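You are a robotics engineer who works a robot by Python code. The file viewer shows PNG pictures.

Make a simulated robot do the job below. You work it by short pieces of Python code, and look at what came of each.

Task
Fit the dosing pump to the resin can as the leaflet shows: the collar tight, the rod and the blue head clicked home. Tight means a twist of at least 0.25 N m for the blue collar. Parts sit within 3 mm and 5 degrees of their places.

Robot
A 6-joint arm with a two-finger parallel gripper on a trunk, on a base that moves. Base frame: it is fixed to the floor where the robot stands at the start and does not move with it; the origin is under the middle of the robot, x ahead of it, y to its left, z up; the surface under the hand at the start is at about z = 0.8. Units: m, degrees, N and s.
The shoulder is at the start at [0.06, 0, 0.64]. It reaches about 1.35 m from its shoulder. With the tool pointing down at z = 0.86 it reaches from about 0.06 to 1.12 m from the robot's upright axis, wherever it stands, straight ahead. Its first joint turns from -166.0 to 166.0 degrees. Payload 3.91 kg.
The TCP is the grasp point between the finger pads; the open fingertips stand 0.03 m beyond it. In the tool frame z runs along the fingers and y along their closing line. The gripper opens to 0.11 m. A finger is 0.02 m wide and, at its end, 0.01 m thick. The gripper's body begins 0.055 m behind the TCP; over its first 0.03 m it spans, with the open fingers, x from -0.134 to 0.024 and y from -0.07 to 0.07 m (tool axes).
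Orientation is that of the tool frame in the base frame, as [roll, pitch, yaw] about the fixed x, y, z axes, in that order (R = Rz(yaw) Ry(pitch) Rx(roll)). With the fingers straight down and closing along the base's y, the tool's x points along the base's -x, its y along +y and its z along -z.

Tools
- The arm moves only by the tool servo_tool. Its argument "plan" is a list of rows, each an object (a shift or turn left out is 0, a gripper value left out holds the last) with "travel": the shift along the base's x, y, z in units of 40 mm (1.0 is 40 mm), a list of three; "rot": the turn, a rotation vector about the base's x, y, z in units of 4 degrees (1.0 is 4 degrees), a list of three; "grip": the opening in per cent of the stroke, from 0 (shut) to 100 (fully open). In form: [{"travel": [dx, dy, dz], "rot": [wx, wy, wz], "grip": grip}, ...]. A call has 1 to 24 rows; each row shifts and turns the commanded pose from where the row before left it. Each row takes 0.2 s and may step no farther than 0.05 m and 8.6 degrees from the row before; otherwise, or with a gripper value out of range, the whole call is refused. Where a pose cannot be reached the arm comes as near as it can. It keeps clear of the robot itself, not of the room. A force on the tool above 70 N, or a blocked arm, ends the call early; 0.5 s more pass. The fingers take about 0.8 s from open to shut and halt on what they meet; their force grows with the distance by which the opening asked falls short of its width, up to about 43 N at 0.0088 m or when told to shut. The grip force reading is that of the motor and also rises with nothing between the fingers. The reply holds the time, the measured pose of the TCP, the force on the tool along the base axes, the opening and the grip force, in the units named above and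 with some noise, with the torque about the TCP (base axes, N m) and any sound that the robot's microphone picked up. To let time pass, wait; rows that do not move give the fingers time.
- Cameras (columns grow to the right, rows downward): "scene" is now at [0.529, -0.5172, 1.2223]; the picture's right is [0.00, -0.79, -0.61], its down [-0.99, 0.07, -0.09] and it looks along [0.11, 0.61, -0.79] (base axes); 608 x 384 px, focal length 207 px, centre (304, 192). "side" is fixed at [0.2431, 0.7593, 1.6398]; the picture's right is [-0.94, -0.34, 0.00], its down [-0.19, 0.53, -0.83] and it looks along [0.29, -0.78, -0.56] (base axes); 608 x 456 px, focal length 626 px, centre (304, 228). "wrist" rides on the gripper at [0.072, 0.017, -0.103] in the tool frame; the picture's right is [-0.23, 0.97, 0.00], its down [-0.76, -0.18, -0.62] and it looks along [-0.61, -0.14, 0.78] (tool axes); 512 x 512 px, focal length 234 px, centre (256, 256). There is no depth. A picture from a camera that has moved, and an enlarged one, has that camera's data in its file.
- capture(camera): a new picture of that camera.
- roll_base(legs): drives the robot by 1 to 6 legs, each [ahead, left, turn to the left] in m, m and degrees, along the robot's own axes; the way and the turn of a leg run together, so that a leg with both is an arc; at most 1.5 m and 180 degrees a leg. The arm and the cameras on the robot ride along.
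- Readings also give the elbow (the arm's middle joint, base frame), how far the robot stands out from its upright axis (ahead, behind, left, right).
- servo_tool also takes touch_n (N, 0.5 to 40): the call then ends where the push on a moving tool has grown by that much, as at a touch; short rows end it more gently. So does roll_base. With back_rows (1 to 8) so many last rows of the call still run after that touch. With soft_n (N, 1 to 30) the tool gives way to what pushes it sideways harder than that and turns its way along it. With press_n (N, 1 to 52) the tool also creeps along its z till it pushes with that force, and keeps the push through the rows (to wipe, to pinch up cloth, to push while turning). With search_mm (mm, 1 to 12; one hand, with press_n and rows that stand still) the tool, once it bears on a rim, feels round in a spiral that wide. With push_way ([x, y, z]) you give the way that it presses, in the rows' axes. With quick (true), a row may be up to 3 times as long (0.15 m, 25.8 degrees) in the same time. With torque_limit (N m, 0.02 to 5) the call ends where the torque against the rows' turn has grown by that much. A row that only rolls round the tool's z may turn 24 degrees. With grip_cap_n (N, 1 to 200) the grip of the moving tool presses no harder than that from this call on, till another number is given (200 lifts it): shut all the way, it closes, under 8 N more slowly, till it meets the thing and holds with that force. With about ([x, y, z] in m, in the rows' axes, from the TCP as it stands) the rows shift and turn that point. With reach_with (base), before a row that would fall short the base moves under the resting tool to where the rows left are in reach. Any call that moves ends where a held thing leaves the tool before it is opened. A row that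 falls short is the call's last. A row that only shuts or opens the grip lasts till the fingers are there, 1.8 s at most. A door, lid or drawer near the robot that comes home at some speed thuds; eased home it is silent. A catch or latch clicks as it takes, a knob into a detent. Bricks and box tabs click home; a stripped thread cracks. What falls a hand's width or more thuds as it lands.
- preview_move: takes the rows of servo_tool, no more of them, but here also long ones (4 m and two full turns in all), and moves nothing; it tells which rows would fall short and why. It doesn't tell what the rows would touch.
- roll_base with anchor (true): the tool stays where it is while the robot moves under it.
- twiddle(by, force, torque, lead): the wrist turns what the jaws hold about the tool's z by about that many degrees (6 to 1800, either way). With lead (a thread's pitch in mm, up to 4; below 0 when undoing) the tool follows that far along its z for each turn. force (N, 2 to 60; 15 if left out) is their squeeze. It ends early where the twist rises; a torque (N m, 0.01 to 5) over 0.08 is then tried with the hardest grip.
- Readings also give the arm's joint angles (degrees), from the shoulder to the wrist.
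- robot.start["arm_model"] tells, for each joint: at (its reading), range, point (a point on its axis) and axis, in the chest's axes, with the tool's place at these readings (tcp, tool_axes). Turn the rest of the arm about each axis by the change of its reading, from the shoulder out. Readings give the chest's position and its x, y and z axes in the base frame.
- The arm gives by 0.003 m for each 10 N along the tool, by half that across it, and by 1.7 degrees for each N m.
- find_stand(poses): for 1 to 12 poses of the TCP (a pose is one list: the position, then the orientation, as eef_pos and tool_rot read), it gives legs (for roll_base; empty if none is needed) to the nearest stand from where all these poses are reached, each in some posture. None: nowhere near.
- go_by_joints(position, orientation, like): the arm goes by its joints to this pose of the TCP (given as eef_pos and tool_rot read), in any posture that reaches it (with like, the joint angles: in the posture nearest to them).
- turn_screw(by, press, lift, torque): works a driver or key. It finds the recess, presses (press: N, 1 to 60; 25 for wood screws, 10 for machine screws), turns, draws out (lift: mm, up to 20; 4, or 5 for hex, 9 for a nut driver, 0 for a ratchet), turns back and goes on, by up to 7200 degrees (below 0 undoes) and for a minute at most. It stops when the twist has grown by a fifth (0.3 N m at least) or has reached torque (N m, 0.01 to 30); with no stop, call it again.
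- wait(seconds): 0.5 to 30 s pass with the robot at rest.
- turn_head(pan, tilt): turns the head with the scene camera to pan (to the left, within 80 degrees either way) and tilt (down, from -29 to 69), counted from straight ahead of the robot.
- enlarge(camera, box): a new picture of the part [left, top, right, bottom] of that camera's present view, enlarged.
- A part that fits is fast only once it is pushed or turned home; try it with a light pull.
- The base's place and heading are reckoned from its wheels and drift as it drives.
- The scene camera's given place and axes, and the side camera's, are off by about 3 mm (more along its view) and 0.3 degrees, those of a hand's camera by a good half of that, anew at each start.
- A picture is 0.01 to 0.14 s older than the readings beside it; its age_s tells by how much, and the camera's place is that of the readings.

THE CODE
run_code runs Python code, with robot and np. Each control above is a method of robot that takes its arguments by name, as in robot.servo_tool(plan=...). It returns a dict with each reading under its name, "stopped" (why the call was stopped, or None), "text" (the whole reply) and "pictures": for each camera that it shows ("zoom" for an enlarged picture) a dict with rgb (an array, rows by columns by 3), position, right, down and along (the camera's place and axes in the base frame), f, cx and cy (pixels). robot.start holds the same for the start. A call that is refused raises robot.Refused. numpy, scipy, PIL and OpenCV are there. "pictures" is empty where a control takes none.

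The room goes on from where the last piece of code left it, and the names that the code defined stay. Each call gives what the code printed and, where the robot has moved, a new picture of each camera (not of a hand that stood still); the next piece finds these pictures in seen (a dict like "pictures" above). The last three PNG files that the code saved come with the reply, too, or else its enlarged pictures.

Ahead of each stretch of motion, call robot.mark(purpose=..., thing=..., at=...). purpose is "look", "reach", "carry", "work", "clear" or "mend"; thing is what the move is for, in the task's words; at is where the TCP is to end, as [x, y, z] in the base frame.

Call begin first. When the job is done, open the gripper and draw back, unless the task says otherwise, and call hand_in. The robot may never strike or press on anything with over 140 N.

Request:
begin()

```text
The code runs in /workdir/runs/start0.
t: 0.0
eef_pos: [0.4092, -0.5705, 1.1599]
tool_rot: [179.9, 0.0, 180.0]
wrist_force: [-0.8, 0.0, 0.3]
wrist_torque: [-0.01, 0.01, -0.02]
opening: 0.1098
finger_force: 0.1
joint angles: [58.6, 8.8, 0.0, 70.2, 0.0, 100.9, -58.6]
elbow: [0.1297, -0.1166, 1.2184]
robot x, y, heading: [-0.0001, 0.0024, 0.1]
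stands out: [0.545, 0.305, 0.305, 0.64]
chest position: [0.0624, -0.0021, 0.6394]
chest axes: [[1.0, 0.0, -0.0024], [0.0, 1.0, 0.0023], [0.0024, -0.0023, 1.0]]
head pan, tilt: [37.7, -6.3]
at 0 s; pictures: scene, wrist, side
```

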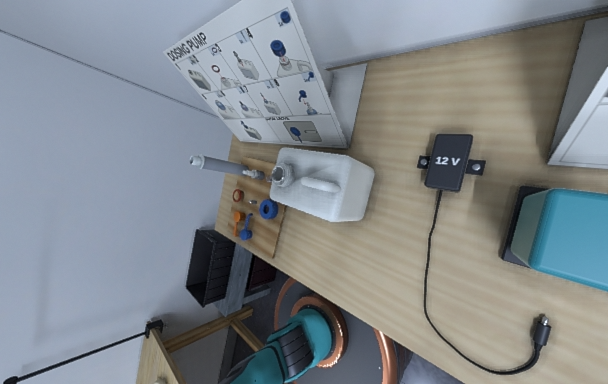

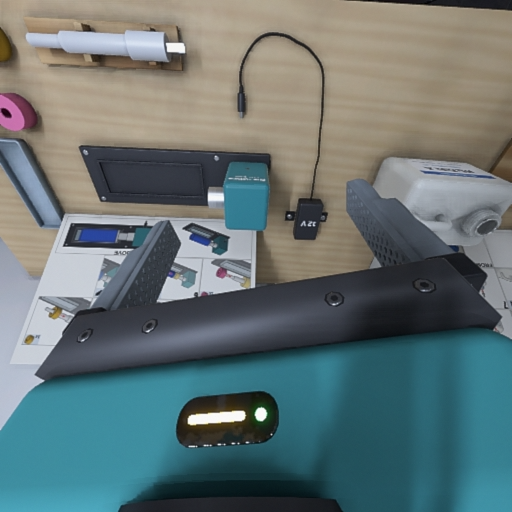

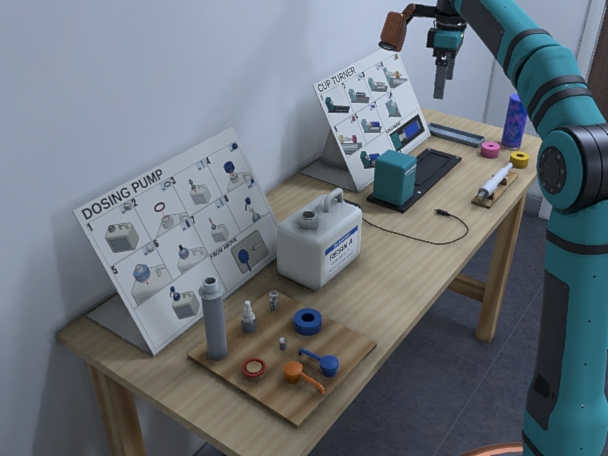

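```python
from PIL import Image
import os
print(robot.start.keys())
print(robot.start['arm_model'])
def z(cam, box, name):
    r = robot.enlarge(camera=cam, box=box)
    p = r['pictures']['zoom']
    Image.fromarray(p['rgb']).save(name)
    print(name, p['rgb'].shape, {k:v for k,v in p.items() if k!='rgb'})
    return p
z1=z('side',[70,120,290,360],'a.png')
z2=z('side',[180,260,390,430],'b.png')
z3=z('scene',[160,0,360,150],'c.png')
```

```text
dict_keys(['stopped', 'text', 't', 'eef_pos', 'tool_rot', 'wrist_force', 'wrist_torque', 'opening', 'finger_force', 'joint angles', 'elbow', 'robot x, y, heading', 'stands out', 'chest position', 'chest axes', 'head pan, tilt', 'pictures', 'arm_model'])
{'at': [58.6, 8.78, 0.0, 70.2, 0.04, 100.86, -58.62], 'range': [[-164.0, 164.0], [-84.0, 118.0], [0.0, 0.0], [2.0, 147.0], [-164.0, 164.0], [-115.0, 115.0], [-172.0, 172.0]], 'point': [[-0.0012, 0.0012, -0.1493], [-0.0015, 0.0015, 0.0007], [0.0122, -0.0212, 0.1765], [0.068, -0.1134, 0.5799], [0.1528, -0.2523, 0.6593], [0.3429, -0.5639, 0.7316], [0.3432, -0.5642, 0.6616]], 'axis': [[0.0024, -0.0023, -1.0], [0.8536, 0.521, 0.0008], [0.0, 0.0, 0.0], [0.8536, 0.521, 0.0008], [0.5109, -0.8374, 0.1943], [0.8535, 0.5211, 0.0016], [0.0045, -0.0044, -1.0]], 'slides': [False, False, False, False, False, False, False], 'tcp': [0.3438, -0.5648, 0.5266], 'tool_axes': [[-1.0, -0.0005, -0.0045], [-0.0005, 1.0, -0.0044], [0.0045, -0.0044, -1.0]]}
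a.png (456, 608, 3) {'position': array([0.2431, 0.7593, 1.6398]), 'right': array([-0.9387, -0.3449,  0.    ]), 'down': array([-0.193 ,  0.5253, -0.8287]), 'along': array([ 0.2858, -0.7779, -0.5597]), 'f': 1190.2, 'cx': 539.6, 'cy': 205.2, 'age_s': 0.033}
b.png (456, 608, 3) {'position': array([0.2431, 0.7593, 1.6398]), 'right': array([-0.9387, -0.3449,  0.    ]), 'down': array([-0.193 ,  0.5253, -0.8287]), 'along': array([ 0.2858, -0.7779, -0.5597]), 'f': 1680.3, 'cx': 355.0, 'cy': -85.8, 'age_s': 0.033}
c.png (384, 608, 3) {'position': array([ 0.529 , -0.5172,  1.2223]), 'right': array([ 2.000e-04, -7.912e-01, -6.115e-01]), 'down': array([-0.9941,  0.0664, -0.0862]), 'along': array([ 0.1088,  0.6079, -0.7865]), 'f': 530.2, 'cx': 416.6, 'cy': 491.5, 'age_s': 0.037}
at 0 s; pictures: a.png, b.png, c.png
```

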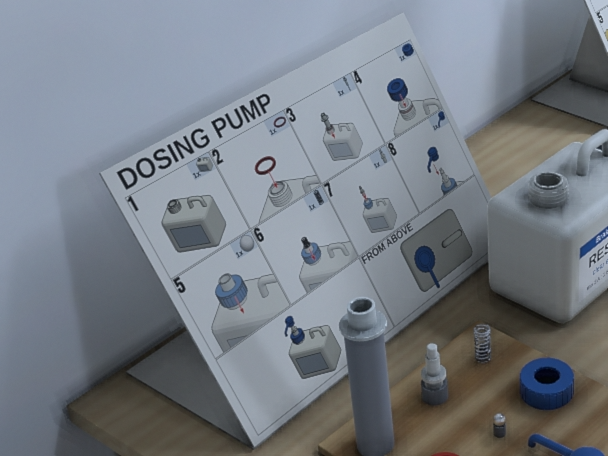

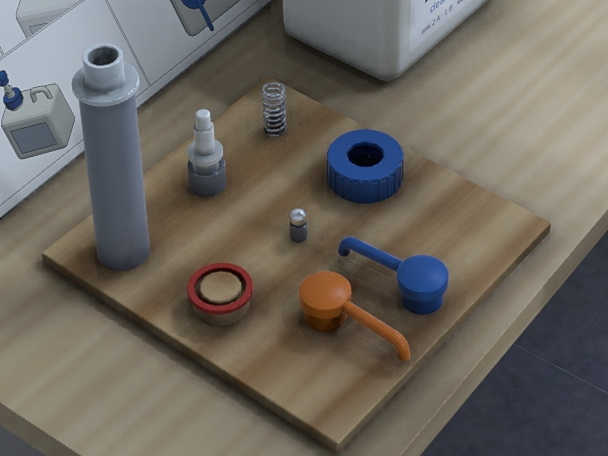

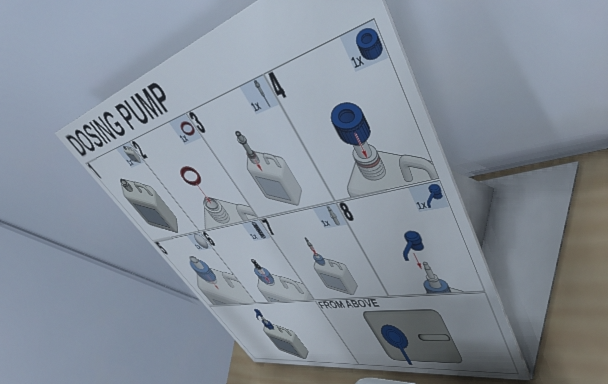

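```python
z1=z('side',[95,180,195,255],'a.png')
z2=z('side',[170,135,270,210],'b.png')
z3=z('side',[120,240,220,315],'c.png')
```

```text
a.png (456, 608, 3) {'position': array([0.2431, 0.7593, 1.6398]), 'right': array([-0.9387, -0.3449,  0.    ]), 'down': array([-0.193 ,  0.5253, -0.8287]), 'along': array([ 0.2858, -0.7779, -0.5597]), 'f': 3808.7, 'cx': 1270.7, 'cy': 291.8, 'age_s': 0.033}
b.png (456, 608, 3) {'position': array([0.2431, 0.7593, 1.6398]), 'right': array([-0.9387, -0.3449,  0.    ]), 'down': array([-0.193 ,  0.5253, -0.8287]), 'along': array([ 0.2858, -0.7779, -0.5597]), 'f': 3808.7, 'cx': 814.7, 'cy': 565.4, 'age_s': 0.033}
c.png (456, 608, 3) {'position': array([0.2431, 0.7593, 1.6398]), 'right': array([-0.9387, -0.3449,  0.    ]), 'down': array([-0.193 ,  0.5253, -0.8287]), 'along': array([ 0.2858, -0.7779, -0.5597]), 'f': 3808.7, 'cx': 1118.7, 'cy': -73.0, 'age_s': 0.033}
at 0 s; pictures: a.png, b.png, c.png
```

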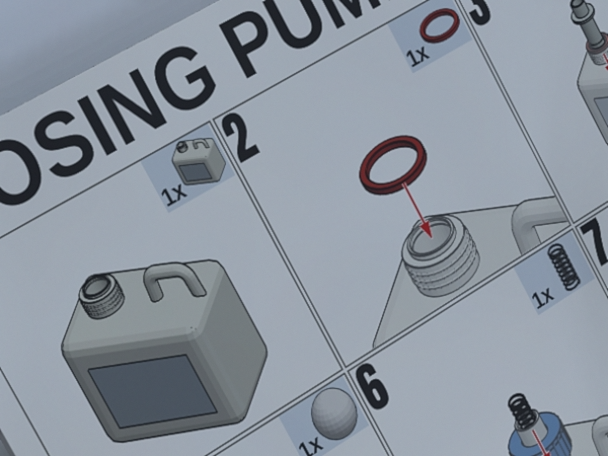

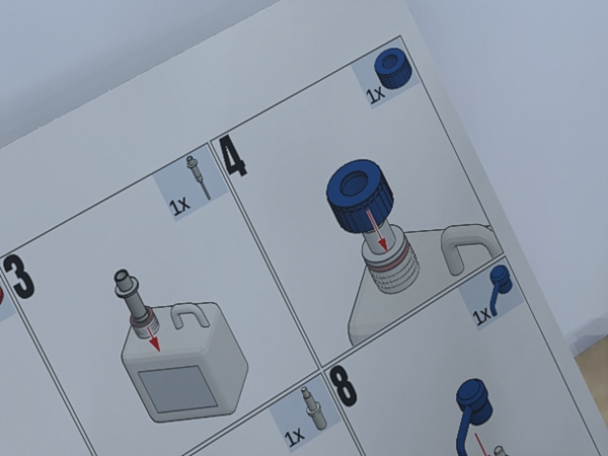

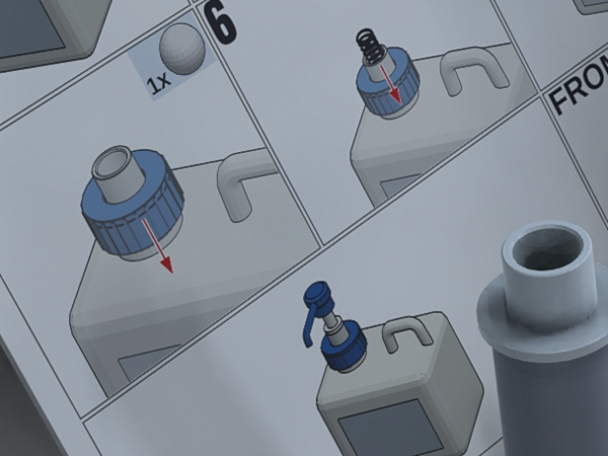

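```python
z1=z('side',[180,195,280,270],'a.png')
z2=z('side',[200,220,290,290],'b.png')
z3=z('scene',[230,80,330,150],'c.png')
```

```text
a.png (456, 608, 3) {'position': array([0.2431, 0.7593, 1.6398]), 'right': array([-0.9387, -0.3449,  0.    ]), 'down': array([-0.193 ,  0.5253, -0.8287]), 'along': array([ 0.2858, -0.7779, -0.5597]), 'f': 3808.7, 'cx': 753.9, 'cy': 200.6, 'age_s': 0.033}
b.png (456, 608, 3) {'position': array([0.2431, 0.7593, 1.6398]), 'right': array([-0.9387, -0.3449,  0.    ]), 'down': array([-0.193 ,  0.5253, -0.8287]), 'along': array([ 0.2858, -0.7779, -0.5597]), 'f': 4080.7, 'cx': 688.3, 'cy': 52.1, 'age_s': 0.033}
c.png (384, 608, 3) {'position': array([ 0.529 , -0.5172,  1.2223]), 'right': array([ 2.000e-04, -7.912e-01, -6.115e-01]), 'down': array([-0.9941,  0.0664, -0.0862]), 'along': array([ 0.1088,  0.6079, -0.7865]), 'f': 1136.2, 'cx': 435.7, 'cy': 614.4, 'age_s': 0.037}
at 0 s; pictures: a.png, b.png, c.png
```

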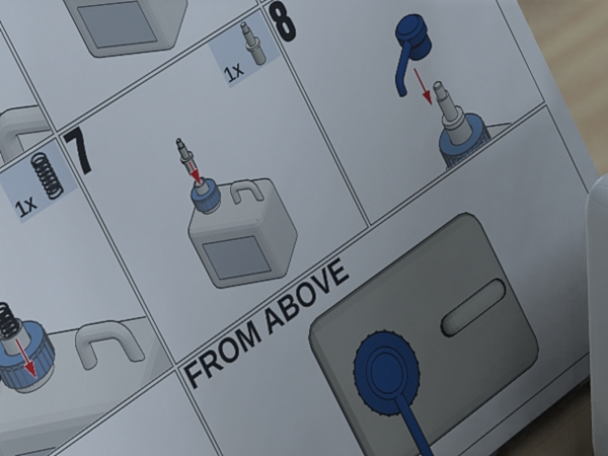

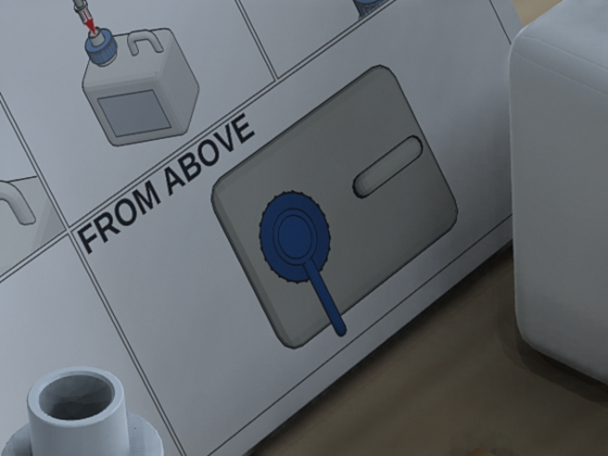

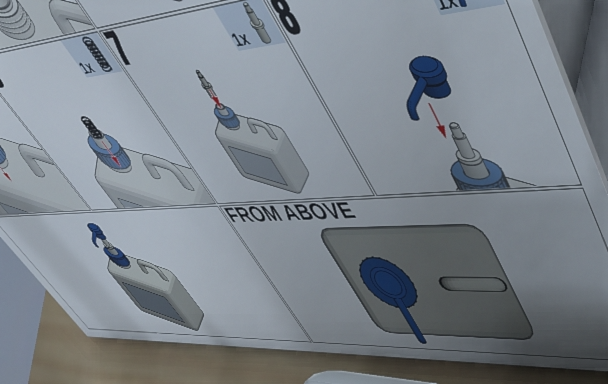

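```python
import cv2
from scipy.spatial.transform import Rotation as Rot
np.set_printoptions(precision=4, suppress=True)
def ray(p,u,v):
    d = np.array(p['along'])+ (u-p['cx'])/p['f']*np.array(p['right']) + (v-p['cy'])/p['f']*np.array(p['down'])
    return np.array(p['position'],float), d/np.linalg.norm(d)
def onz(p,u,v,zz):
    o,d=ray(p,u,v); return o+d*(zz-o[2])/d[2]
def proj(p,X):
    X=np.asarray(X,float)-np.array(p['position'])
    w=X@np.array(p['along'])
    return np.stack([p['cx']+p['f']*(X@np.array(p['right']))/w, p['cy']+p['f']*(X@np.array(p['down']))/w],-1)
def tri(*obs):
    A=np.zeros((3,3));b=np.zeros(3)
    for p,u,v in obs:
        o,d=ray(p,u,v); M=np.eye(3)-np.outer(d,d); A+=M;b+=M@o
    X=np.linalg.solve(A,b)
    res=[np.linalg.norm(np.cross(X-ray(p,u,v)[0],ray(p,u,v)[1])) for p,u,v in obs]
    return X,np.array(res)
S0=robot.start['pictures']
sA=z('side',[270,180,380,295],'a.png')
cA=z('scene',[260,140,385,230],'b.png')
cB=z('scene',[185,150,295,260],'c.png')
```

```text
a.png (456, 608, 3) {'position': array([0.2431, 0.7593, 1.6398]), 'right': array([-0.9387, -0.3449,  0.    ]), 'down': array([-0.193 ,  0.5253, -0.8287]), 'along': array([ 0.2858, -0.7779, -0.5597]), 'f': 2483.9, 'cx': 220.7, 'cy': 190.3, 'age_s': 0.033}
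b.png (384, 608, 3) {'position': array([ 0.529 , -0.5172,  1.2223]), 'right': array([ 0.0002, -0.7912, -0.6115]), 'down': array([-0.9941,  0.0664, -0.0862]), 'along': array([ 0.1088,  0.6079, -0.7865]), 'f': 883.7, 'cx': 225.1, 'cy': 221.9, 'age_s': 0.037}
c.png (384, 608, 3) {'position': array([ 0.529 , -0.5172,  1.2223]), 'right': array([ 0.0002, -0.7912, -0.6115]), 'down': array([-0.9941,  0.0664, -0.0862]), 'along': array([ 0.1088,  0.6079, -0.7865]), 'f': 723.0, 'cx': 527.4, 'cy': 146.6, 'age_s': 0.037}
at 0 s; pictures: a.png, b.png, c.png
```

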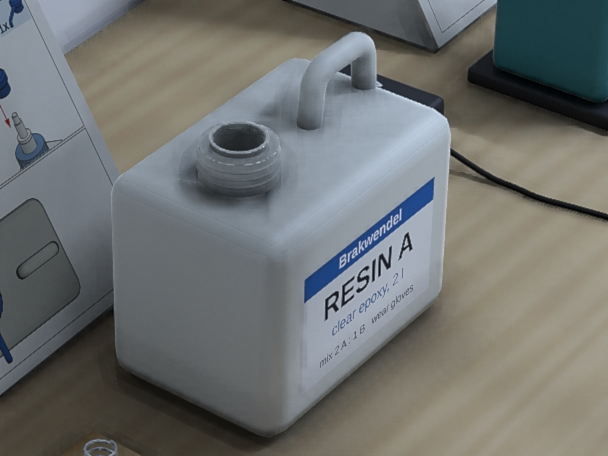

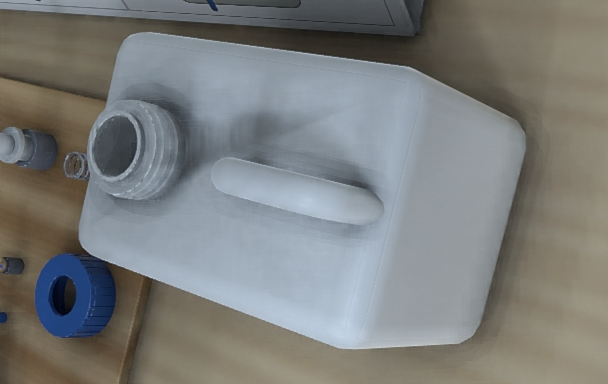

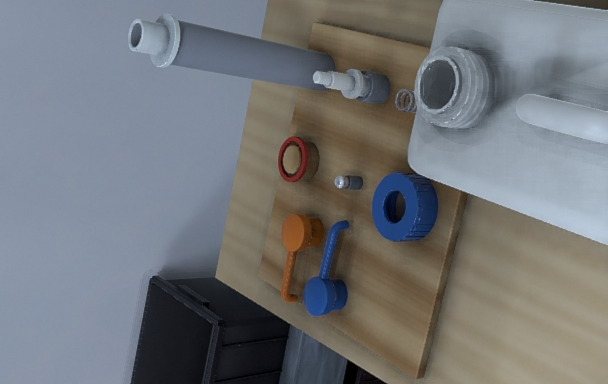

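```python
sB=z('side',[180,260,390,430],'x.png')
pts={
'neck':((sA,239,137),(cA,114,146)),
'bodytop':((sB,102,54),(cB,135,36)),
'rodtop':((sB,204,113),(cB,316,77)),
'springtop':((sB,273,88),(cB,401,100)),
'collar':((sB,365,153),(cB,393,207)),
'ball':((sB,298,216),(cB,341,182)),
'ring':((sB,220,285),(cB,291,159)),
'blue':((sB,423,270),(cB,316,297)),
'orange':((sB,325,287),(cB,293,233)),
}
for k,v in pts.items(): print(k,*tri(*v))
s1=z('side',[190,270,290,345],'a.png')
s2=z('side',[260,280,340,350],'b.png')
s3=z('side',[235,335,345,405],'c.png')
```

```text
x.png (456, 608, 3) {'position': array([0.2431, 0.7593, 1.6398]), 'right': array([-0.9387, -0.3449,  0.    ]), 'down': array([-0.193 ,  0.5253, -0.8287]), 'along': array([ 0.2858, -0.7779, -0.5597]), 'f': 1680.3, 'cx': 355.0, 'cy': -85.8, 'age_s': 0.033}
neck [ 0.6033 -0.2467  0.9514] [0.0006 0.0006]
bodytop [0.6726 0.0451 0.9812] [0.001 0.001]
rodtop [ 0.6468 -0.0361  0.8759] [0.0003 0.0003]
springtop [ 0.6248 -0.1064  0.8492] [0.0001 0.0001]
collar [ 0.544  -0.0811  0.8325] [0.0003 0.0003]
ball [ 0.5667 -0.01    0.8285] [0.0004 0.0004]
ring [0.5911 0.0656 0.8276] [0.0005 0.0005]
blue [0.469  0.0129 0.8337] [0.001 0.001]
orange [0.5235 0.0493 0.834 ] [0.0011 0.0011]
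a.png (456, 608, 3) {'position': array([0.2431, 0.7593, 1.6398]), 'right': array([-0.9387, -0.3449,  0.    ]), 'down': array([-0.193 ,  0.5253, -0.8287]), 'along': array([ 0.2858, -0.7779, -0.5597]), 'f': 3808.7, 'cx': 693.1, 'cy': -255.4, 'age_s': 0.033}
b.png (456, 608, 3) {'position': array([0.2431, 0.7593, 1.6398]), 'right': array([-0.9387, -0.3449,  0.    ]), 'down': array([-0.193 ,  0.5253, -0.8287]), 'along': array([ 0.2858, -0.7779, -0.5597]), 'f': 4080.7, 'cx': 330.1, 'cy': -338.7, 'age_s': 0.033}
c.png (456, 608, 3) {'position': array([0.2431, 0.7593, 1.6398]), 'right': array([-0.9387, -0.3449,  0.    ]), 'down': array([-0.193 ,  0.5253, -0.8287]), 'along': array([ 0.2858, -0.7779, -0.5597]), 'f': 3462.4, 'cx': 381.4, 'cy': -556.9, 'age_s': 0.033}
at 0 s; pictures: a.png, b.png, c.png
```

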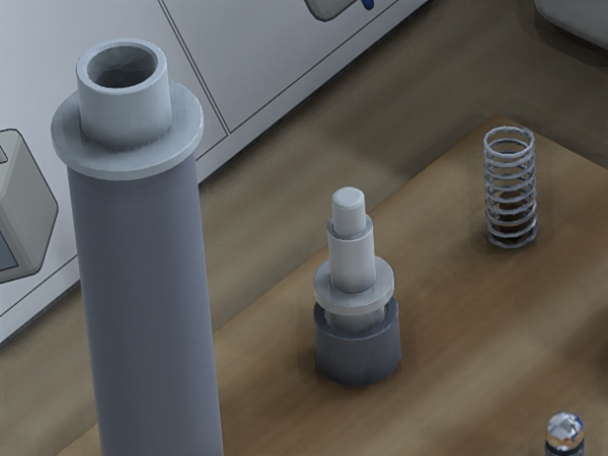

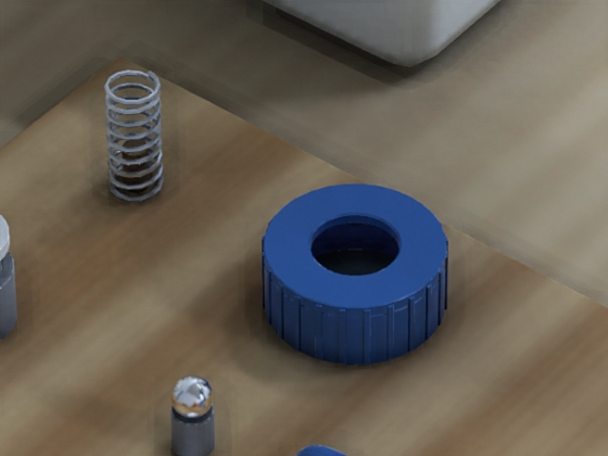

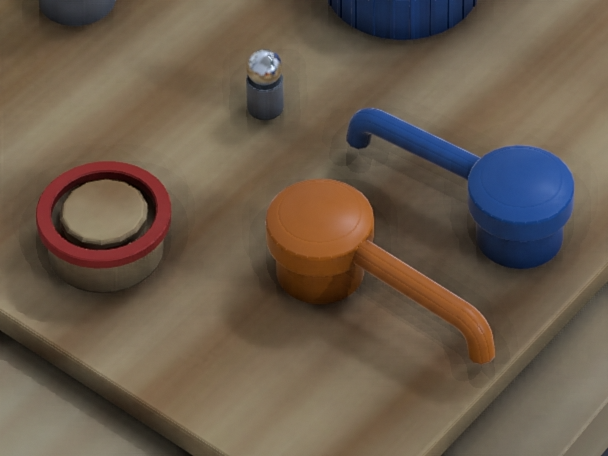

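```python
h1=z('side',[360,0,500,105],'a.png')
side=S0['side']; sc=S0['scene']; wr=S0['wrist']
print('leaf TL',*tri((side,73,209),(sc,164,51)))
print('leaf BL',*tri((side,153,356),(sc,240,141)))
print('leaf TR z',[onz(side,233,127,zz) for zz in (1.04,1.06,1.08)])
print('leaf BR',onz(sc,348,148,0.8))
for uv in [(300,456),(530,190),(55,335),(230,456)]: print(uv,onz(side,*uv,0.8))
for uv in [(43,257),(281,84),(550,226),(338,441)]: print('board',uv,onz(sB,*uv,0.81))
print('board corner',*tri((sB,43,257),(cB,312,23)))
print('board corner',*tri((sB,550,226),(cB,418,378)))
print('handle top',*tri((sA,345,42),(cA,310,203)))
w1=z('wrist',[340,130,512,270],'b.png')
Image.fromarray(wr['rgb']).resize((1024,1024),Image.LANCZOS).save('c.png')
```

```text
a.png (456, 608, 3) {'position': array([0.2431, 0.7593, 1.6398]), 'right': array([-0.9387, -0.3449,  0.    ]), 'down': array([-0.193 ,  0.5253, -0.8287]), 'along': array([ 0.2858, -0.7779, -0.5597]), 'f': 2720.5, 'cx': -243.2, 'cy': 990.2, 'age_s': 0.033}
leaf TL [0.9295 0.0414 1.0631] [0.0011 0.0011]
leaf BL [0.7843 0.087  0.8056] [0.0003 0.0003]
leaf TR z [array([ 0.839, -0.4  ,  1.04 ]), array([ 0.8191, -0.3613,  1.06  ]), array([ 0.7993, -0.3226,  1.08  ])]
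leaf BR [ 0.6795 -0.317   0.8   ]
(300, 456) [0.4591 0.1894 0.8   ]
(530, 190) [ 0.1752 -0.7808  0.8   ]
(55, 335) [0.9927 0.0994 0.8   ]
(230, 456) [0.5614 0.227  0.8   ]
board (43, 257) [0.7222 0.0685 0.81  ]
board (281, 84) [ 0.6398 -0.1559  0.81  ]
board (550, 226) [ 0.4071 -0.0786  0.81  ]
board (338, 441) [0.4808 0.1419 0.81  ]
board corner [0.724  0.0668 0.8082] [0.0007 0.0007]
board corner [ 0.408  -0.0839  0.8048] [0.0002 0.0002]
handle top [ 0.5743 -0.3482  0.9555] [0.0042 0.0042]
b.png (512, 512, 3) {'position': array([ 0.3376, -0.552 ,  1.2654]), 'right': array([ 0.2258,  0.9742, -0.0002]), 'down': array([ 0.7613, -0.1764,  0.624 ]), 'along': array([ 0.6079, -0.1411, -0.7815]), 'f': 696.4, 'cx': -250.0, 'cy': 422.7, 'age_s': 0.028}
at 0 s; pictures: a.png, b.png, c.png
```

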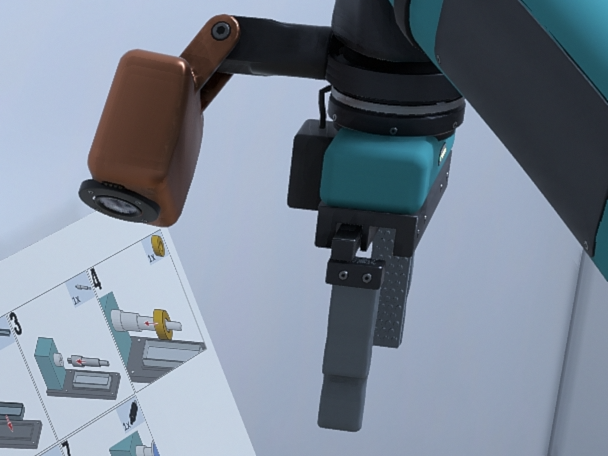

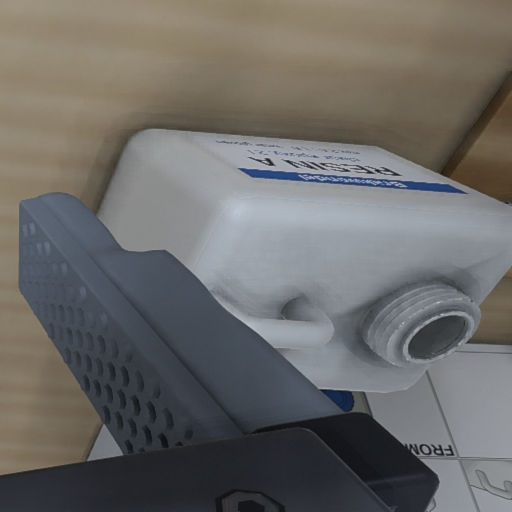

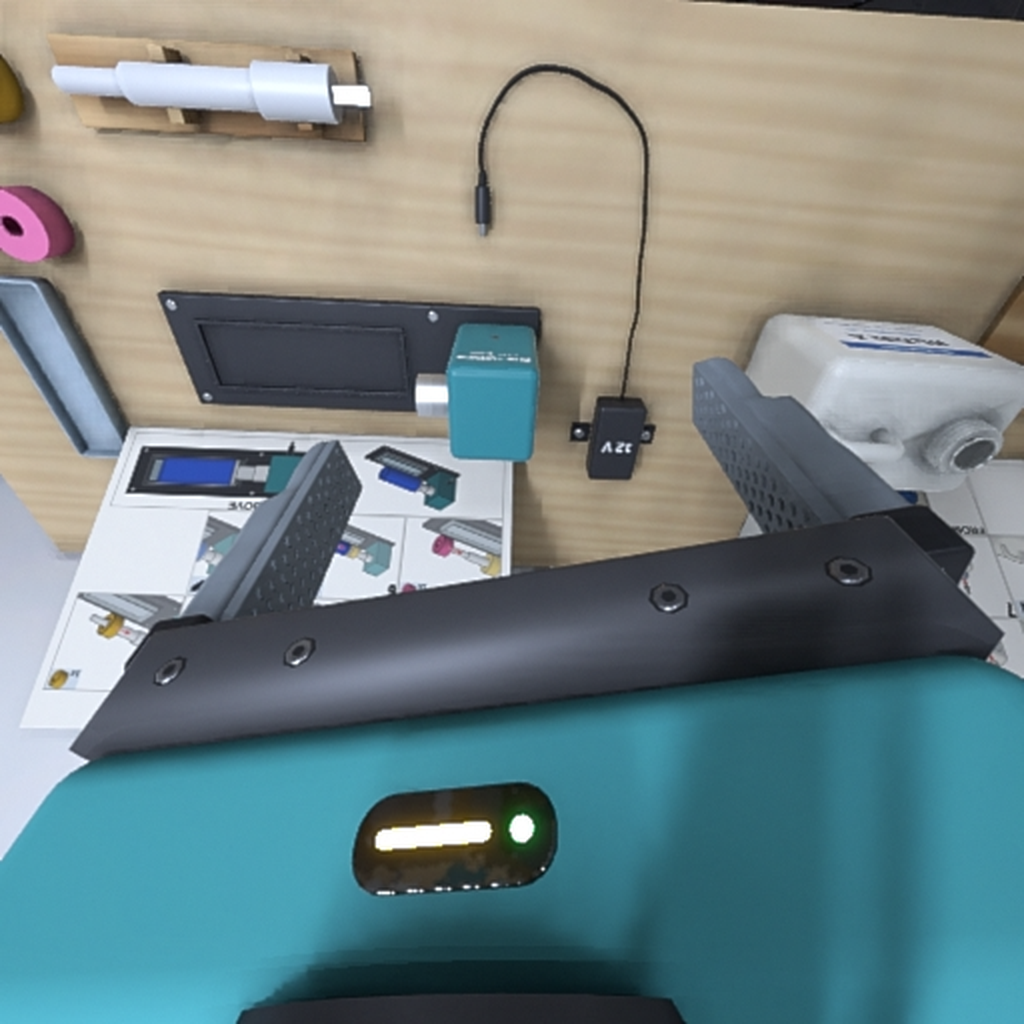

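```python
def onplane(p,u,v,P0,n):
    o,d=ray(p,u,v); n=np.array(n,float); return o+d*((np.array(P0)-o)@n)/(d@n)
def draw(p,Xs,name,col=(255,0,0),img=None,r=2):
    im=p['rgb'].copy() if img is None else img
    for X in np.atleast_2d(Xs):
        u,v=proj(p,X); cv2.circle(im,(int(round(u*16)),int(round(v*16))),int(r*16),col,-1,cv2.LINE_AA,4)
    if name: Image.fromarray(im).save(name)
    return im
T0=np.array(robot.start['eef_pos'])
pp=[T0,T0+[0,0.055,-0.03],T0+[0,-0.055,-0.03],T0+[0.01,0.065,-0.03],T0+[-0.01,0.065,-0.03],np.array(wr['position']),np.array(sc['position']),T0+[0.024,0.07,0.055],T0+[-0.024,0.07,0.055],T0+[0,0,0.135]]
draw(h1,pp,'a.png')
for uv in [(222,30),(290,200),(300,125),(330,100),(465,100)]:
    print(uv,onplane(h1,*uv,T0,[0,1,0])-T0)
# leaflet rectification
TL=np.array([0.9295,0.0414,1.0631]);BL=np.array([0.7843,0.087,0.8056])
TR,_=tri((side,233,127),(sc,283,-25))
ex=np.array([-0.251,-0.968,0]); ey=(BL-TL); ey-=ex*(ey@ex); ey/=np.linalg.norm(ey)
def rect(p,O,ex,ey,w,h,res):
    U,V=np.meshgrid(np.arange(int(w/res))*res,np.arange(int(h/res))*res)
    X=O+U[...,None]*ex+V[...,None]*ey
    uv=proj(p,X).astype(np.float32)
    return cv2.remap(p['rgb'],uv[...,0]-0.5,uv[...,1]-0.5,cv2.INTER_CUBIC)
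lf=z('scene',[255,100,355,160],'x.png')
Image.fromarray(rect(lf,TL+ex*0.2+ey*0.19,ex,ey,0.22,0.11,0.0002)).save('b.png')
lf2=z('side',[200,220,290,290],'x.png')
Image.fromarray(rect(lf2,TL+ex*0.2+ey*0.19,ex,ey,0.22,0.11,0.0002)).save('c.png')
os.remove('x.png')
```

```text
(222, 30) [ 0.0855 -0.      0.1323]
(290, 200) [ 0.0443 -0.      0.0549]
(300, 125) [ 0.0434 -0.      0.0915]
(330, 100) [ 0.0305 -0.      0.1046]
(465, 100) [-0.0323 -0.      0.1108]
x.png (384, 608, 3) {'position': array([ 0.529 , -0.5172,  1.2223]), 'right': array([ 0.0002, -0.7912, -0.6115]), 'down': array([-0.9941,  0.0664, -0.0862]), 'along': array([ 0.1088,  0.6079, -0.7865]), 'f': 1259.3, 'cx': 297.9, 'cy': 569.0, 'age_s': 0.037}
x.png (456, 608, 3) {'position': array([0.2431, 0.7593, 1.6398]), 'right': array([-0.9387, -0.3449,  0.    ]), 'down': array([-0.193 ,  0.5253, -0.8287]), 'along': array([ 0.2858, -0.7779, -0.5597]), 'f': 4080.7, 'cx': 688.3, 'cy': 52.1, 'age_s': 0.033}
at 0 s; pictures: a.png, b.png, c.png
```

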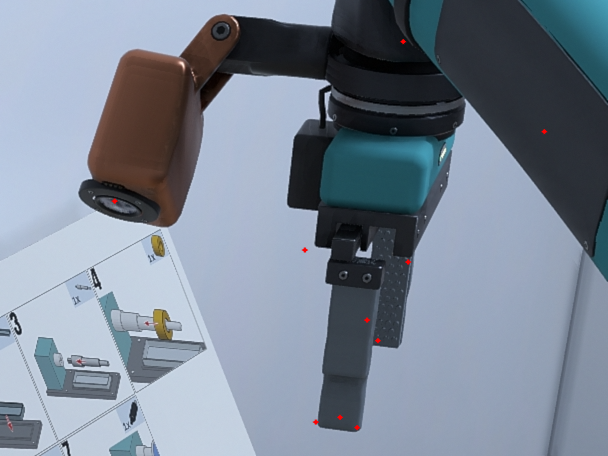

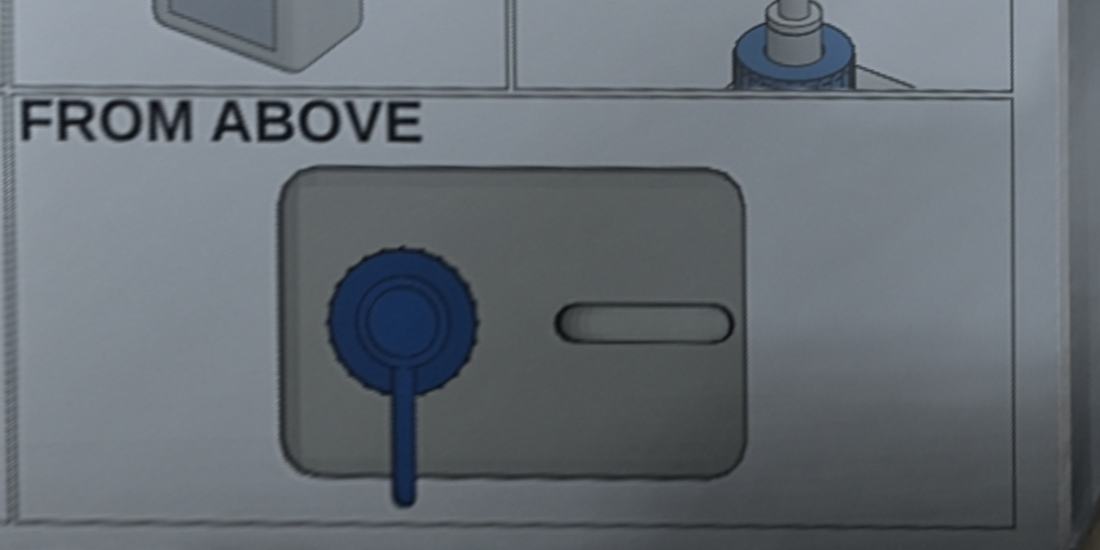

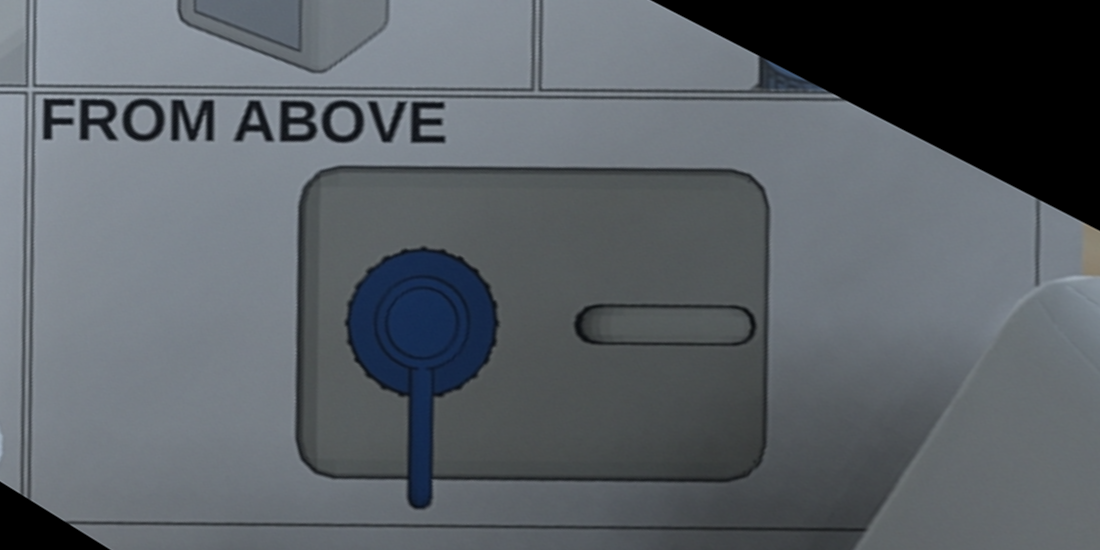

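```python
N=np.array([0.6033,-0.2467,0.9514])
# label top edge for can heading
a,_=tri((sA,304,279),(w1,468,193)); b,_2=tri((sA,434,177),(w1,238,169)); print(a,_,b,_2,np.degrees(np.arctan2(*(b-a)[1::-1])))
ang=np.arctan2(*(b-a)[1::-1]); n=np.array([-np.sin(ang),np.cos(ang),0])
for uv in [(310,126),(322,72),(358,40),(364,86)]:
    X=onplane(sA,*uv,N,n); print(uv,X,np.linalg.norm((X-N)[:2]))
for uv in [(228,172),(372,208)]:
    print(uv,[onz(cA,*uv,zz) for zz in (0.96,0.97)])
print('neck',*tri((sA,239,137),(cA,114,146),(w1,442,337)))
def zat(p,u,v,xy):
    o,d=ray(p,u,v); t=((np.array(xy)-o[:2])@d[:2])/(d[:2]@d[:2]); return o+t*d
B=(0.6726,0.0451)
for nm,uv in [('top',(122,64)),('flange top',(127,122)),('fl front top',(128,168)),('fl front bot',(129,181))]: print(nm,zat(s1,*uv,B))
Rd=(0.6468,-0.0361)
for nm,uv in [('top',(348,196)),('shoulder',(350,227)),('flange top',(354,278)),('flange bot',(354,290)),('cup top',(357,311)),('cup bot',(359,356))]: print(nm,zat(s1,*uv,Rd))
for nm,uv in [('top',(509,141)),('bot',(512,232))]: print('spring',nm,zat(s1,*uv,(0.6248,-0.1064)))
for nm,uv in [('top',(355,243)),('bot',(355,303))]: print('collar',nm,zat(s2,*uv,(0.544,-0.0811)))
for nm,uv in [('top',(104,209)),('bot',(105,220)),('base',(106,250))]: print('ring',nm,zat(s3,*uv,(0.5911,0.0656)))
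w2=z('wrist',[427,182,512,267],'a.png')
s4=z('side',[275,195,351,252],'b.png')
s5=z('side',[215,340,291,397],'c.png')
```

```text
[ 0.5553 -0.2104  0.8989] [0.001 0.001] [ 0.5189 -0.3286  0.8938] [0.0012 0.0012] -107.07857492034697
(310, 126) [ 0.5844 -0.3082  0.9251] 0.06428608915333632
(322, 72) [ 0.5815 -0.3177  0.954 ] 0.07423539389958937
(358, 40) [ 0.5717 -0.3496  0.958 ] 0.10760527605297424
(364, 86) [ 0.5695 -0.3568  0.9252] 0.11516927423067046
(228, 172) [array([ 0.5842, -0.3158,  0.96  ]), array([ 0.5821, -0.3235,  0.97  ])]
(372, 208) [array([ 0.5658, -0.3766,  0.96  ]), array([ 0.5644, -0.382 ,  0.97  ])]
neck [ 0.6037 -0.2458  0.9528] [0.0016 0.0015 0.0025]
top [0.6727 0.0452 0.9811]
flange top [0.673  0.0453 0.9605]
fl front top [0.6739 0.0459 0.944 ]
fl front bot [0.674  0.046  0.9393]
top [ 0.6474 -0.0358  0.8755]
shoulder [ 0.6474 -0.0358  0.863 ]
flange top [ 0.6472 -0.0359  0.8421]
flange bot [ 0.6474 -0.0358  0.8372]
cup top [ 0.647  -0.036   0.8284]
cup bot [ 0.6473 -0.0359  0.8094]
spring top [ 0.6243 -0.1066  0.8482]
spring bot [ 0.6244 -0.1066  0.8095]
collar top [ 0.5441 -0.0811  0.832 ]
collar bot [ 0.544  -0.0811  0.8083]
ring top [0.5913 0.0657 0.827 ]
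ring bot [0.5912 0.0657 0.8221]
ring base [0.5915 0.0658 0.8085]
a.png (512, 512, 3) {'position': array([ 0.3376, -0.552 ,  1.2654]), 'right': array([ 0.2258,  0.9742, -0.0002]), 'down': array([ 0.7613, -0.1764,  0.624 ]), 'along': array([ 0.6079, -0.1411, -0.7815]), 'f': 1409.1, 'cx': -1030.0, 'cy': 445.7, 'age_s': 0.028}
b.png (456, 608, 3) {'position': array([0.2431, 0.7593, 1.6398]), 'right': array([-0.9387, -0.3449,  0.    ]), 'down': array([-0.193 ,  0.5253, -0.8287]), 'along': array([ 0.2858, -0.7779, -0.5597]), 'f': 5011.4, 'cx': 232.0, 'cy': 264.0, 'age_s': 0.033}
c.png (456, 608, 3) {'position': array([0.2431, 0.7593, 1.6398]), 'right': array([-0.9387, -0.3449,  0.    ]), 'down': array([-0.193 ,  0.5253, -0.8287]), 'along': array([ 0.2858, -0.7779, -0.5597]), 'f': 5011.4, 'cx': 712.0, 'cy': -896.0, 'age_s': 0.033}
at 0 s; pictures: a.png, b.png, c.png
```

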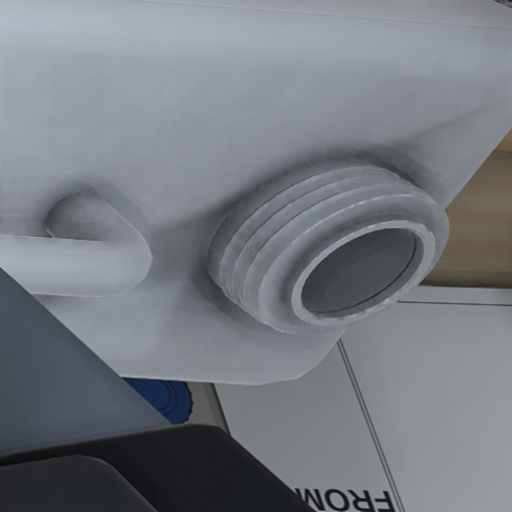

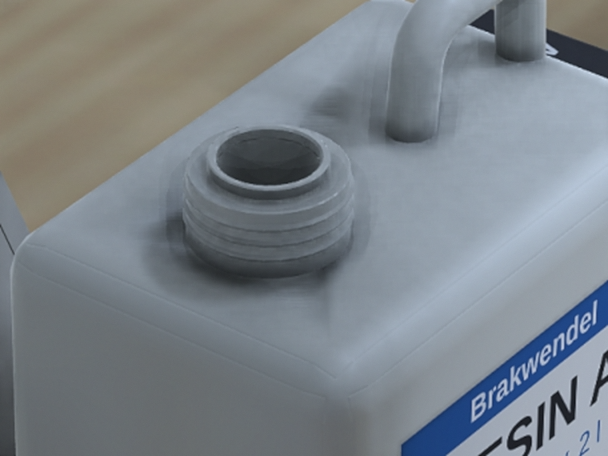

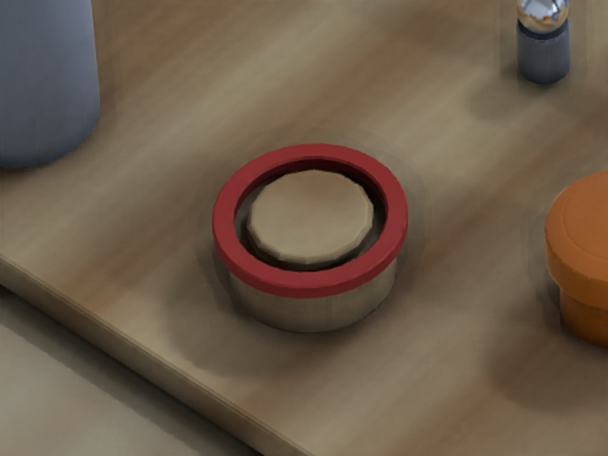

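```python
def Rpsi(psi): return Rot.from_euler('xyz',[180,0,180+psi],degrees=True)
class St: pass
st=St(); st.r=robot.start
st.p=np.array(robot.start['eef_pos'],float); st.R=Rot.from_euler('xyz',robot.start['tool_rot'],degrees=True); st.g=100.
def show(r):
    print({k:r.get(k) for k in ('stopped','t','eef_pos','tool_rot','wrist_force','wrist_torque','opening','finger_force','joint angles')})
    extra=[l for l in r['text'].splitlines() if not any(l.startswith(k) for k in ('t:','eef_pos','tool_rot','wrist_','opening','finger_force','joint angles','elbow','robot x','stands out','chest','head pan'))]
    if extra: print('  >>',extra)
def sync(r=None):
    r=r or st.r
    st.p=np.array(r['eef_pos'],float); st.R=Rot.from_euler('xyz',r['tool_rot'],degrees=True)
def psi_of(R):
    x=-R.as_matrix()[:,0]; return np.degrees(np.arctan2(x[1],x[0]))
def smooth_path(wps,blend=0.03):
    # polyline with rounded corners
    P=[np.array(wps[0],float)]
    for i in range(1,len(wps)-1):
        a,b,c=[np.array(w,float) for w in wps[i-1:i+2]]
        r=min(blend,np.linalg.norm(b-a)*0.5,np.linalg.norm(c-b)*0.5)
        p0=b+(a-b)/np.linalg.norm(a-b)*r; p1=b+(c-b)/np.linalg.norm(c-b)*r
        for t in np.linspace(0,1,12): P.append((1-t)**2*p0+2*t*(1-t)*b+t*t*p1)
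    P.append(np.array(wps[-1],float)); P=np.array(P)
    s=np.r_[0,np.cumsum(np.linalg.norm(np.diff(P,axis=0),axis=1))]
    return P,s
def prof(n,a=0.25):
    t=(np.arange(n)+0.5)/n; v=np.minimum(1,np.minimum(t,1-t)/a+0.1); return np.r_[0,np.cumsum(v)]/v.sum()
def mkrows(wps,psi=None,grip=None,vmax=0.04,n=None,blend=0.03,rot_win=(0,1),grip_win=(0,1),dpsi=None,Rt=None):
    P,s=smooth_path([st.p]+list(wps),blend)
    p0=psi_of(st.R)
    if Rt is None: Rt=Rpsi(p0 if psi is None else psi)
    d=0 if psi is None else psi-p0
    if dpsi is not None: d=dpsi
    Rz=lambda a:Rot.from_euler('z',a,degrees=True)
    resid=(Rz(-d)*Rt*st.R.inv()).as_rotvec()
    for nn in ([n] if n else range(2,49)):
        u=prof(nn)
        X=np.stack([np.interp(u*s[-1],s,P[:,k]) for k in range(3)],1) if s[-1]>1e-9 else np.repeat(P[:1],nn+1,0)
        w=np.clip((u-rot_win[0])/(rot_win[1]-rot_win[0]),0,1)
        Rs=[Rz(d*k)*Rot.from_rotvec(resid*k)*st.R for k in w]
        dR=np.array([(Rs[i+1]*Rs[i].inv()).as_rotvec(degrees=True) for i in range(nn)])
        dX=np.diff(X,axis=0)
        if np.linalg.norm(dX,axis=1).max()<=vmax and np.linalg.norm(dR,axis=1).max()<=8.4: break
    rows=[]
    for i in range(nn):
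        row={'travel':(dX[i]/0.04).tolist(),'rot':(dR[i]/4).tolist()}
        if grip is not None:
            k=np.clip((u[i+1]-grip_win[0])/(grip_win[1]-grip_win[0]),0,1)
            if k>0: row['grip']=float(st.g+(grip-st.g)*k)
        rows.append(row)
    return rows,X[-1],Rs[-1]
def go(wps,psi=None,grip=None,kw={},**k):
    rows,pe,Re=mkrows(wps,psi,grip,**k)
    assert len(rows)<=24,len(rows)
    r=robot.servo_tool(plan=rows,**kw); st.r=r
    if grip is not None: st.g=grip
    if r['stopped']: sync(r)
    else: st.p,st.R=pe,Re
    print(len(rows),'rows; cmd',st.p); show(r); return r
tgt=[0.591,0.066,1.03]
rows,_,_=mkrows([tgt],31,55,vmax=0.045)
print(robot.preview_move(plan=rows)['text'])
robot.mark(purpose='reach',thing='red ring',at=[0.591,0.066,0.853])
r=go([tgt],31,55,vmax=0.045)
print(r['pictures'].keys(), r['head pan, tilt'])
for c in r['pictures']: print(c,{k:v for k,v in r['pictures'][c].items() if k!='rgb'})
```

```text
every row is in reach
19 rows; cmd [0.591 0.066 1.03 ]
{'stopped': None, 't': 5.3, 'eef_pos': [0.5909, 0.0668, 1.0311], 'tool_rot': [-179.8, 0.1, -149.3], 'wrist_force': [0.0, 0.5, -0.2], 'wrist_torque': [-0.03, 0.01, -0.02], 'opening': 0.061, 'finger_force': 0.1, 'joint angles': [-7.3, -6.3, 0.0, 100.8, -0.3, 85.1, -23.5]}
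  >> ["joints allow a turn about the tool's z of: [190.0, -140.0]"]
dict_keys([]) [37.7, -6.3]
at 5 s; pictures: scene, wrist, side
```

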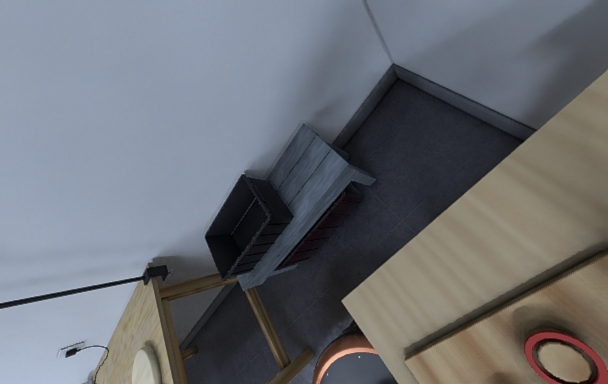

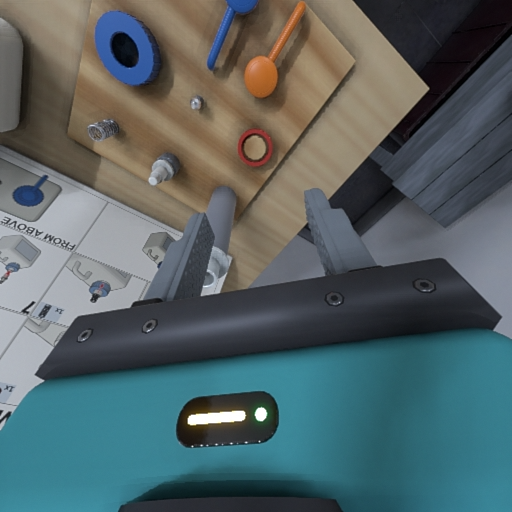

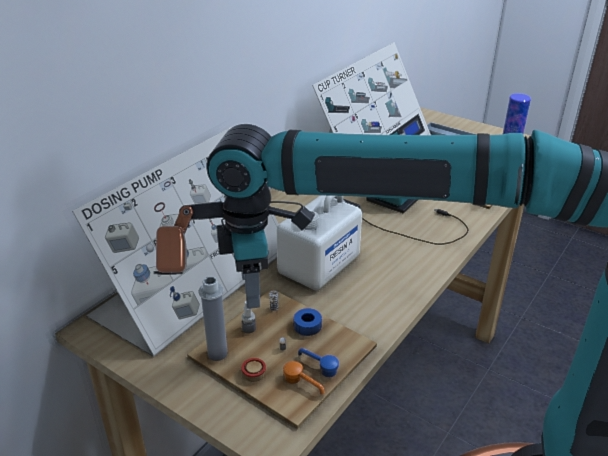

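```python
def toolframe(p,r):
    R=Rot.from_euler('xyz',r['tool_rot'],degrees=True).as_matrix(); T=np.array(r['eef_pos'])
    return R.T@(np.array(p['position'])-T), R.T@np.array(p['along']), R.T@np.array(p['right'])
for c in ('scene','wrist'): print(c,toolframe(seen[c],st.r), toolframe(S0[c],robot.start))
H1=dict(seen)
robot.mark(purpose='look',thing='red ring',at=[0.591,0.066,1.03])
r=robot.turn_head(pan=0,tilt=20); show(r); st.r=r
c=robot.capture(camera='scene'); print(c.keys()); print(toolframe(c['pictures']['scene'],r))
h2=z('side',[140,170,330,330],'a.png')
```

```text
scene (array([-0.1183,  0.0538, -0.0607]), array([-0.1083,  0.6059,  0.7881]), array([-0.0012, -0.7928,  0.6094])) (array([-0.1198,  0.0534, -0.0623]), array([-0.1088,  0.6065,  0.7876]), array([-0.0002, -0.7923,  0.6101]))
wrist (array([ 0.0718,  0.0184, -0.1041]), array([-0.6068, -0.1428,  0.7819]), array([-0.2257,  0.9742,  0.0026])) (array([ 0.0716,  0.0187, -0.1055]), array([-0.6079, -0.1425,  0.7813]), array([-0.2258,  0.9742,  0.0019]))
{'stopped': None, 't': 6.8, 'eef_pos': [0.5895, 0.0662, 1.0324], 'tool_rot': [-179.8, 0.1, -149.3], 'wrist_force': [0.3, 0.2, 0.5], 'wrist_torque': [-0.01, 0.0, 0.0], 'opening': 0.061, 'finger_force': 0.1, 'joint angles': [-7.2, -6.3, 0.0, 100.7, -0.3, 85.2, -23.5]}
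dict_keys(['stopped', 'text', 'taken', 'pictures'])
(array([-0.0781, -0.0002, -0.0358]), array([ 0.3418, -0.0029,  0.9398]), array([-0.0016, -1.0001, -0.0025]))
a.png (456, 608, 3) {'position': array([0.2431, 0.7593, 1.6398]), 'right': array([-0.9387, -0.3449,  0.    ]), 'down': array([-0.193 ,  0.5253, -0.8287]), 'along': array([ 0.2858, -0.7779, -0.5597]), 'f': 1785.3, 'cx': 500.6, 'cy': 165.3, 'age_s': 0.034}
at 7 s; pictures: scene, wrist, side, a.png
```

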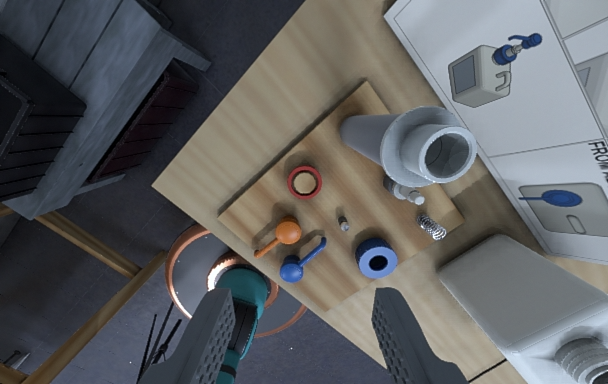

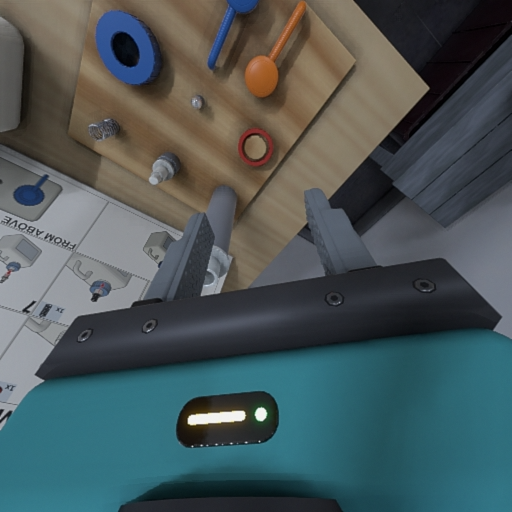

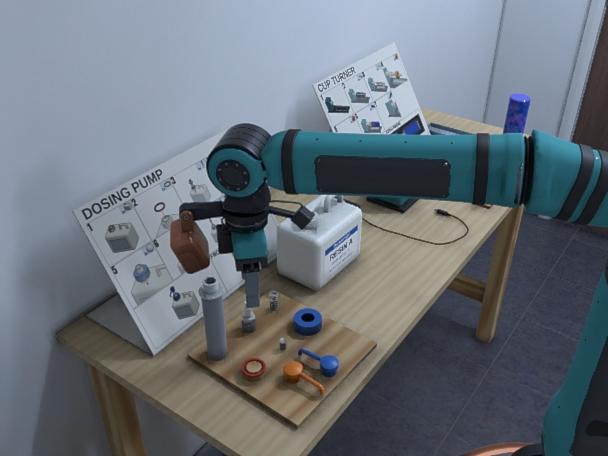

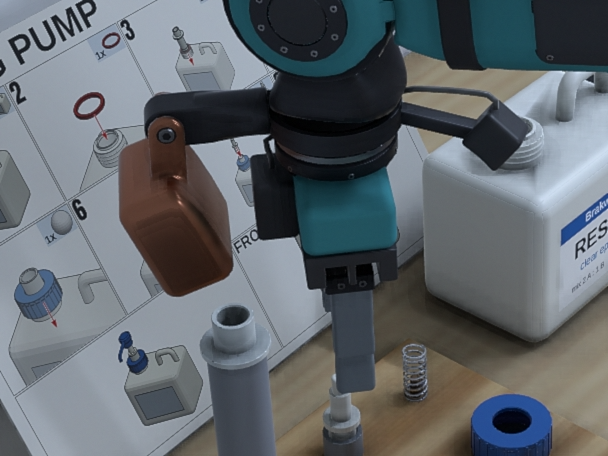

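```python
def zq(cam,box):
    return robot.enlarge(camera=cam,box=[float(b) for b in box])['pictures']['zoom']
def cap(cam): return robot.capture(camera=cam)['pictures'][cam]
SZ={'scene':(608,384),'wrist':(512,512),'side':(608,456)}
def zat3(cam,X,mag=6,base=None):
    base=base or cap(cam); u,v=proj(base,X); W,Hh=SZ[cam]; w,h=W/mag,Hh/mag
    l=np.clip(u-w/2,0,W-w); t=np.clip(v-h/2,0,Hh-h)
    p=zq(cam,[int(l),int(t),int(l+w),int(t+h)]); p['cam']=cam; return p
def save(name,*ims):
    ims=[i['rgb'] if isinstance(i,dict) else i for i in ims]
    h=max(i.shape[0] for i in ims)
    Image.fromarray(np.hstack([np.pad(i,((0,h-i.shape[0]),(0,0),(0,0))) for i in ims])).save(name)
for i in range(3):
    p=cap('scene'); q=cap('wrist'); print(p['position'],p['along'],q['position'],q['along'])
fs1=zq('scene',[170,270,271,334]); fs2=zq('scene',[345,270,446,334])
fw1=zq('wrist',[155,195,240,280]); fw2=zq('wrist',[285,175,370,260])
save('a.png',fs1,fs2); save('b.png',fw1,fw2)
RING=np.array([0.5911,0.0656,0.8274])
rs=zat3('scene',RING); rw=zat3('wrist',RING); save('c.png',rs,rw)
```

```text
[0.6566 0.106  1.0683] [-0.2893 -0.179  -0.9404] [0.5197 0.0456 1.1357] [ 0.5978  0.185  -0.78  ]
[0.6566 0.106  1.0683] [-0.2893 -0.179  -0.9404] [0.5197 0.0456 1.1357] [ 0.5978  0.185  -0.78  ]
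[0.6566 0.106  1.0683] [-0.2893 -0.179  -0.9404] [0.5197 0.0456 1.1357] [ 0.5978  0.185  -0.78  ]
at 7 s; pictures: a.png, b.png, c.png
```

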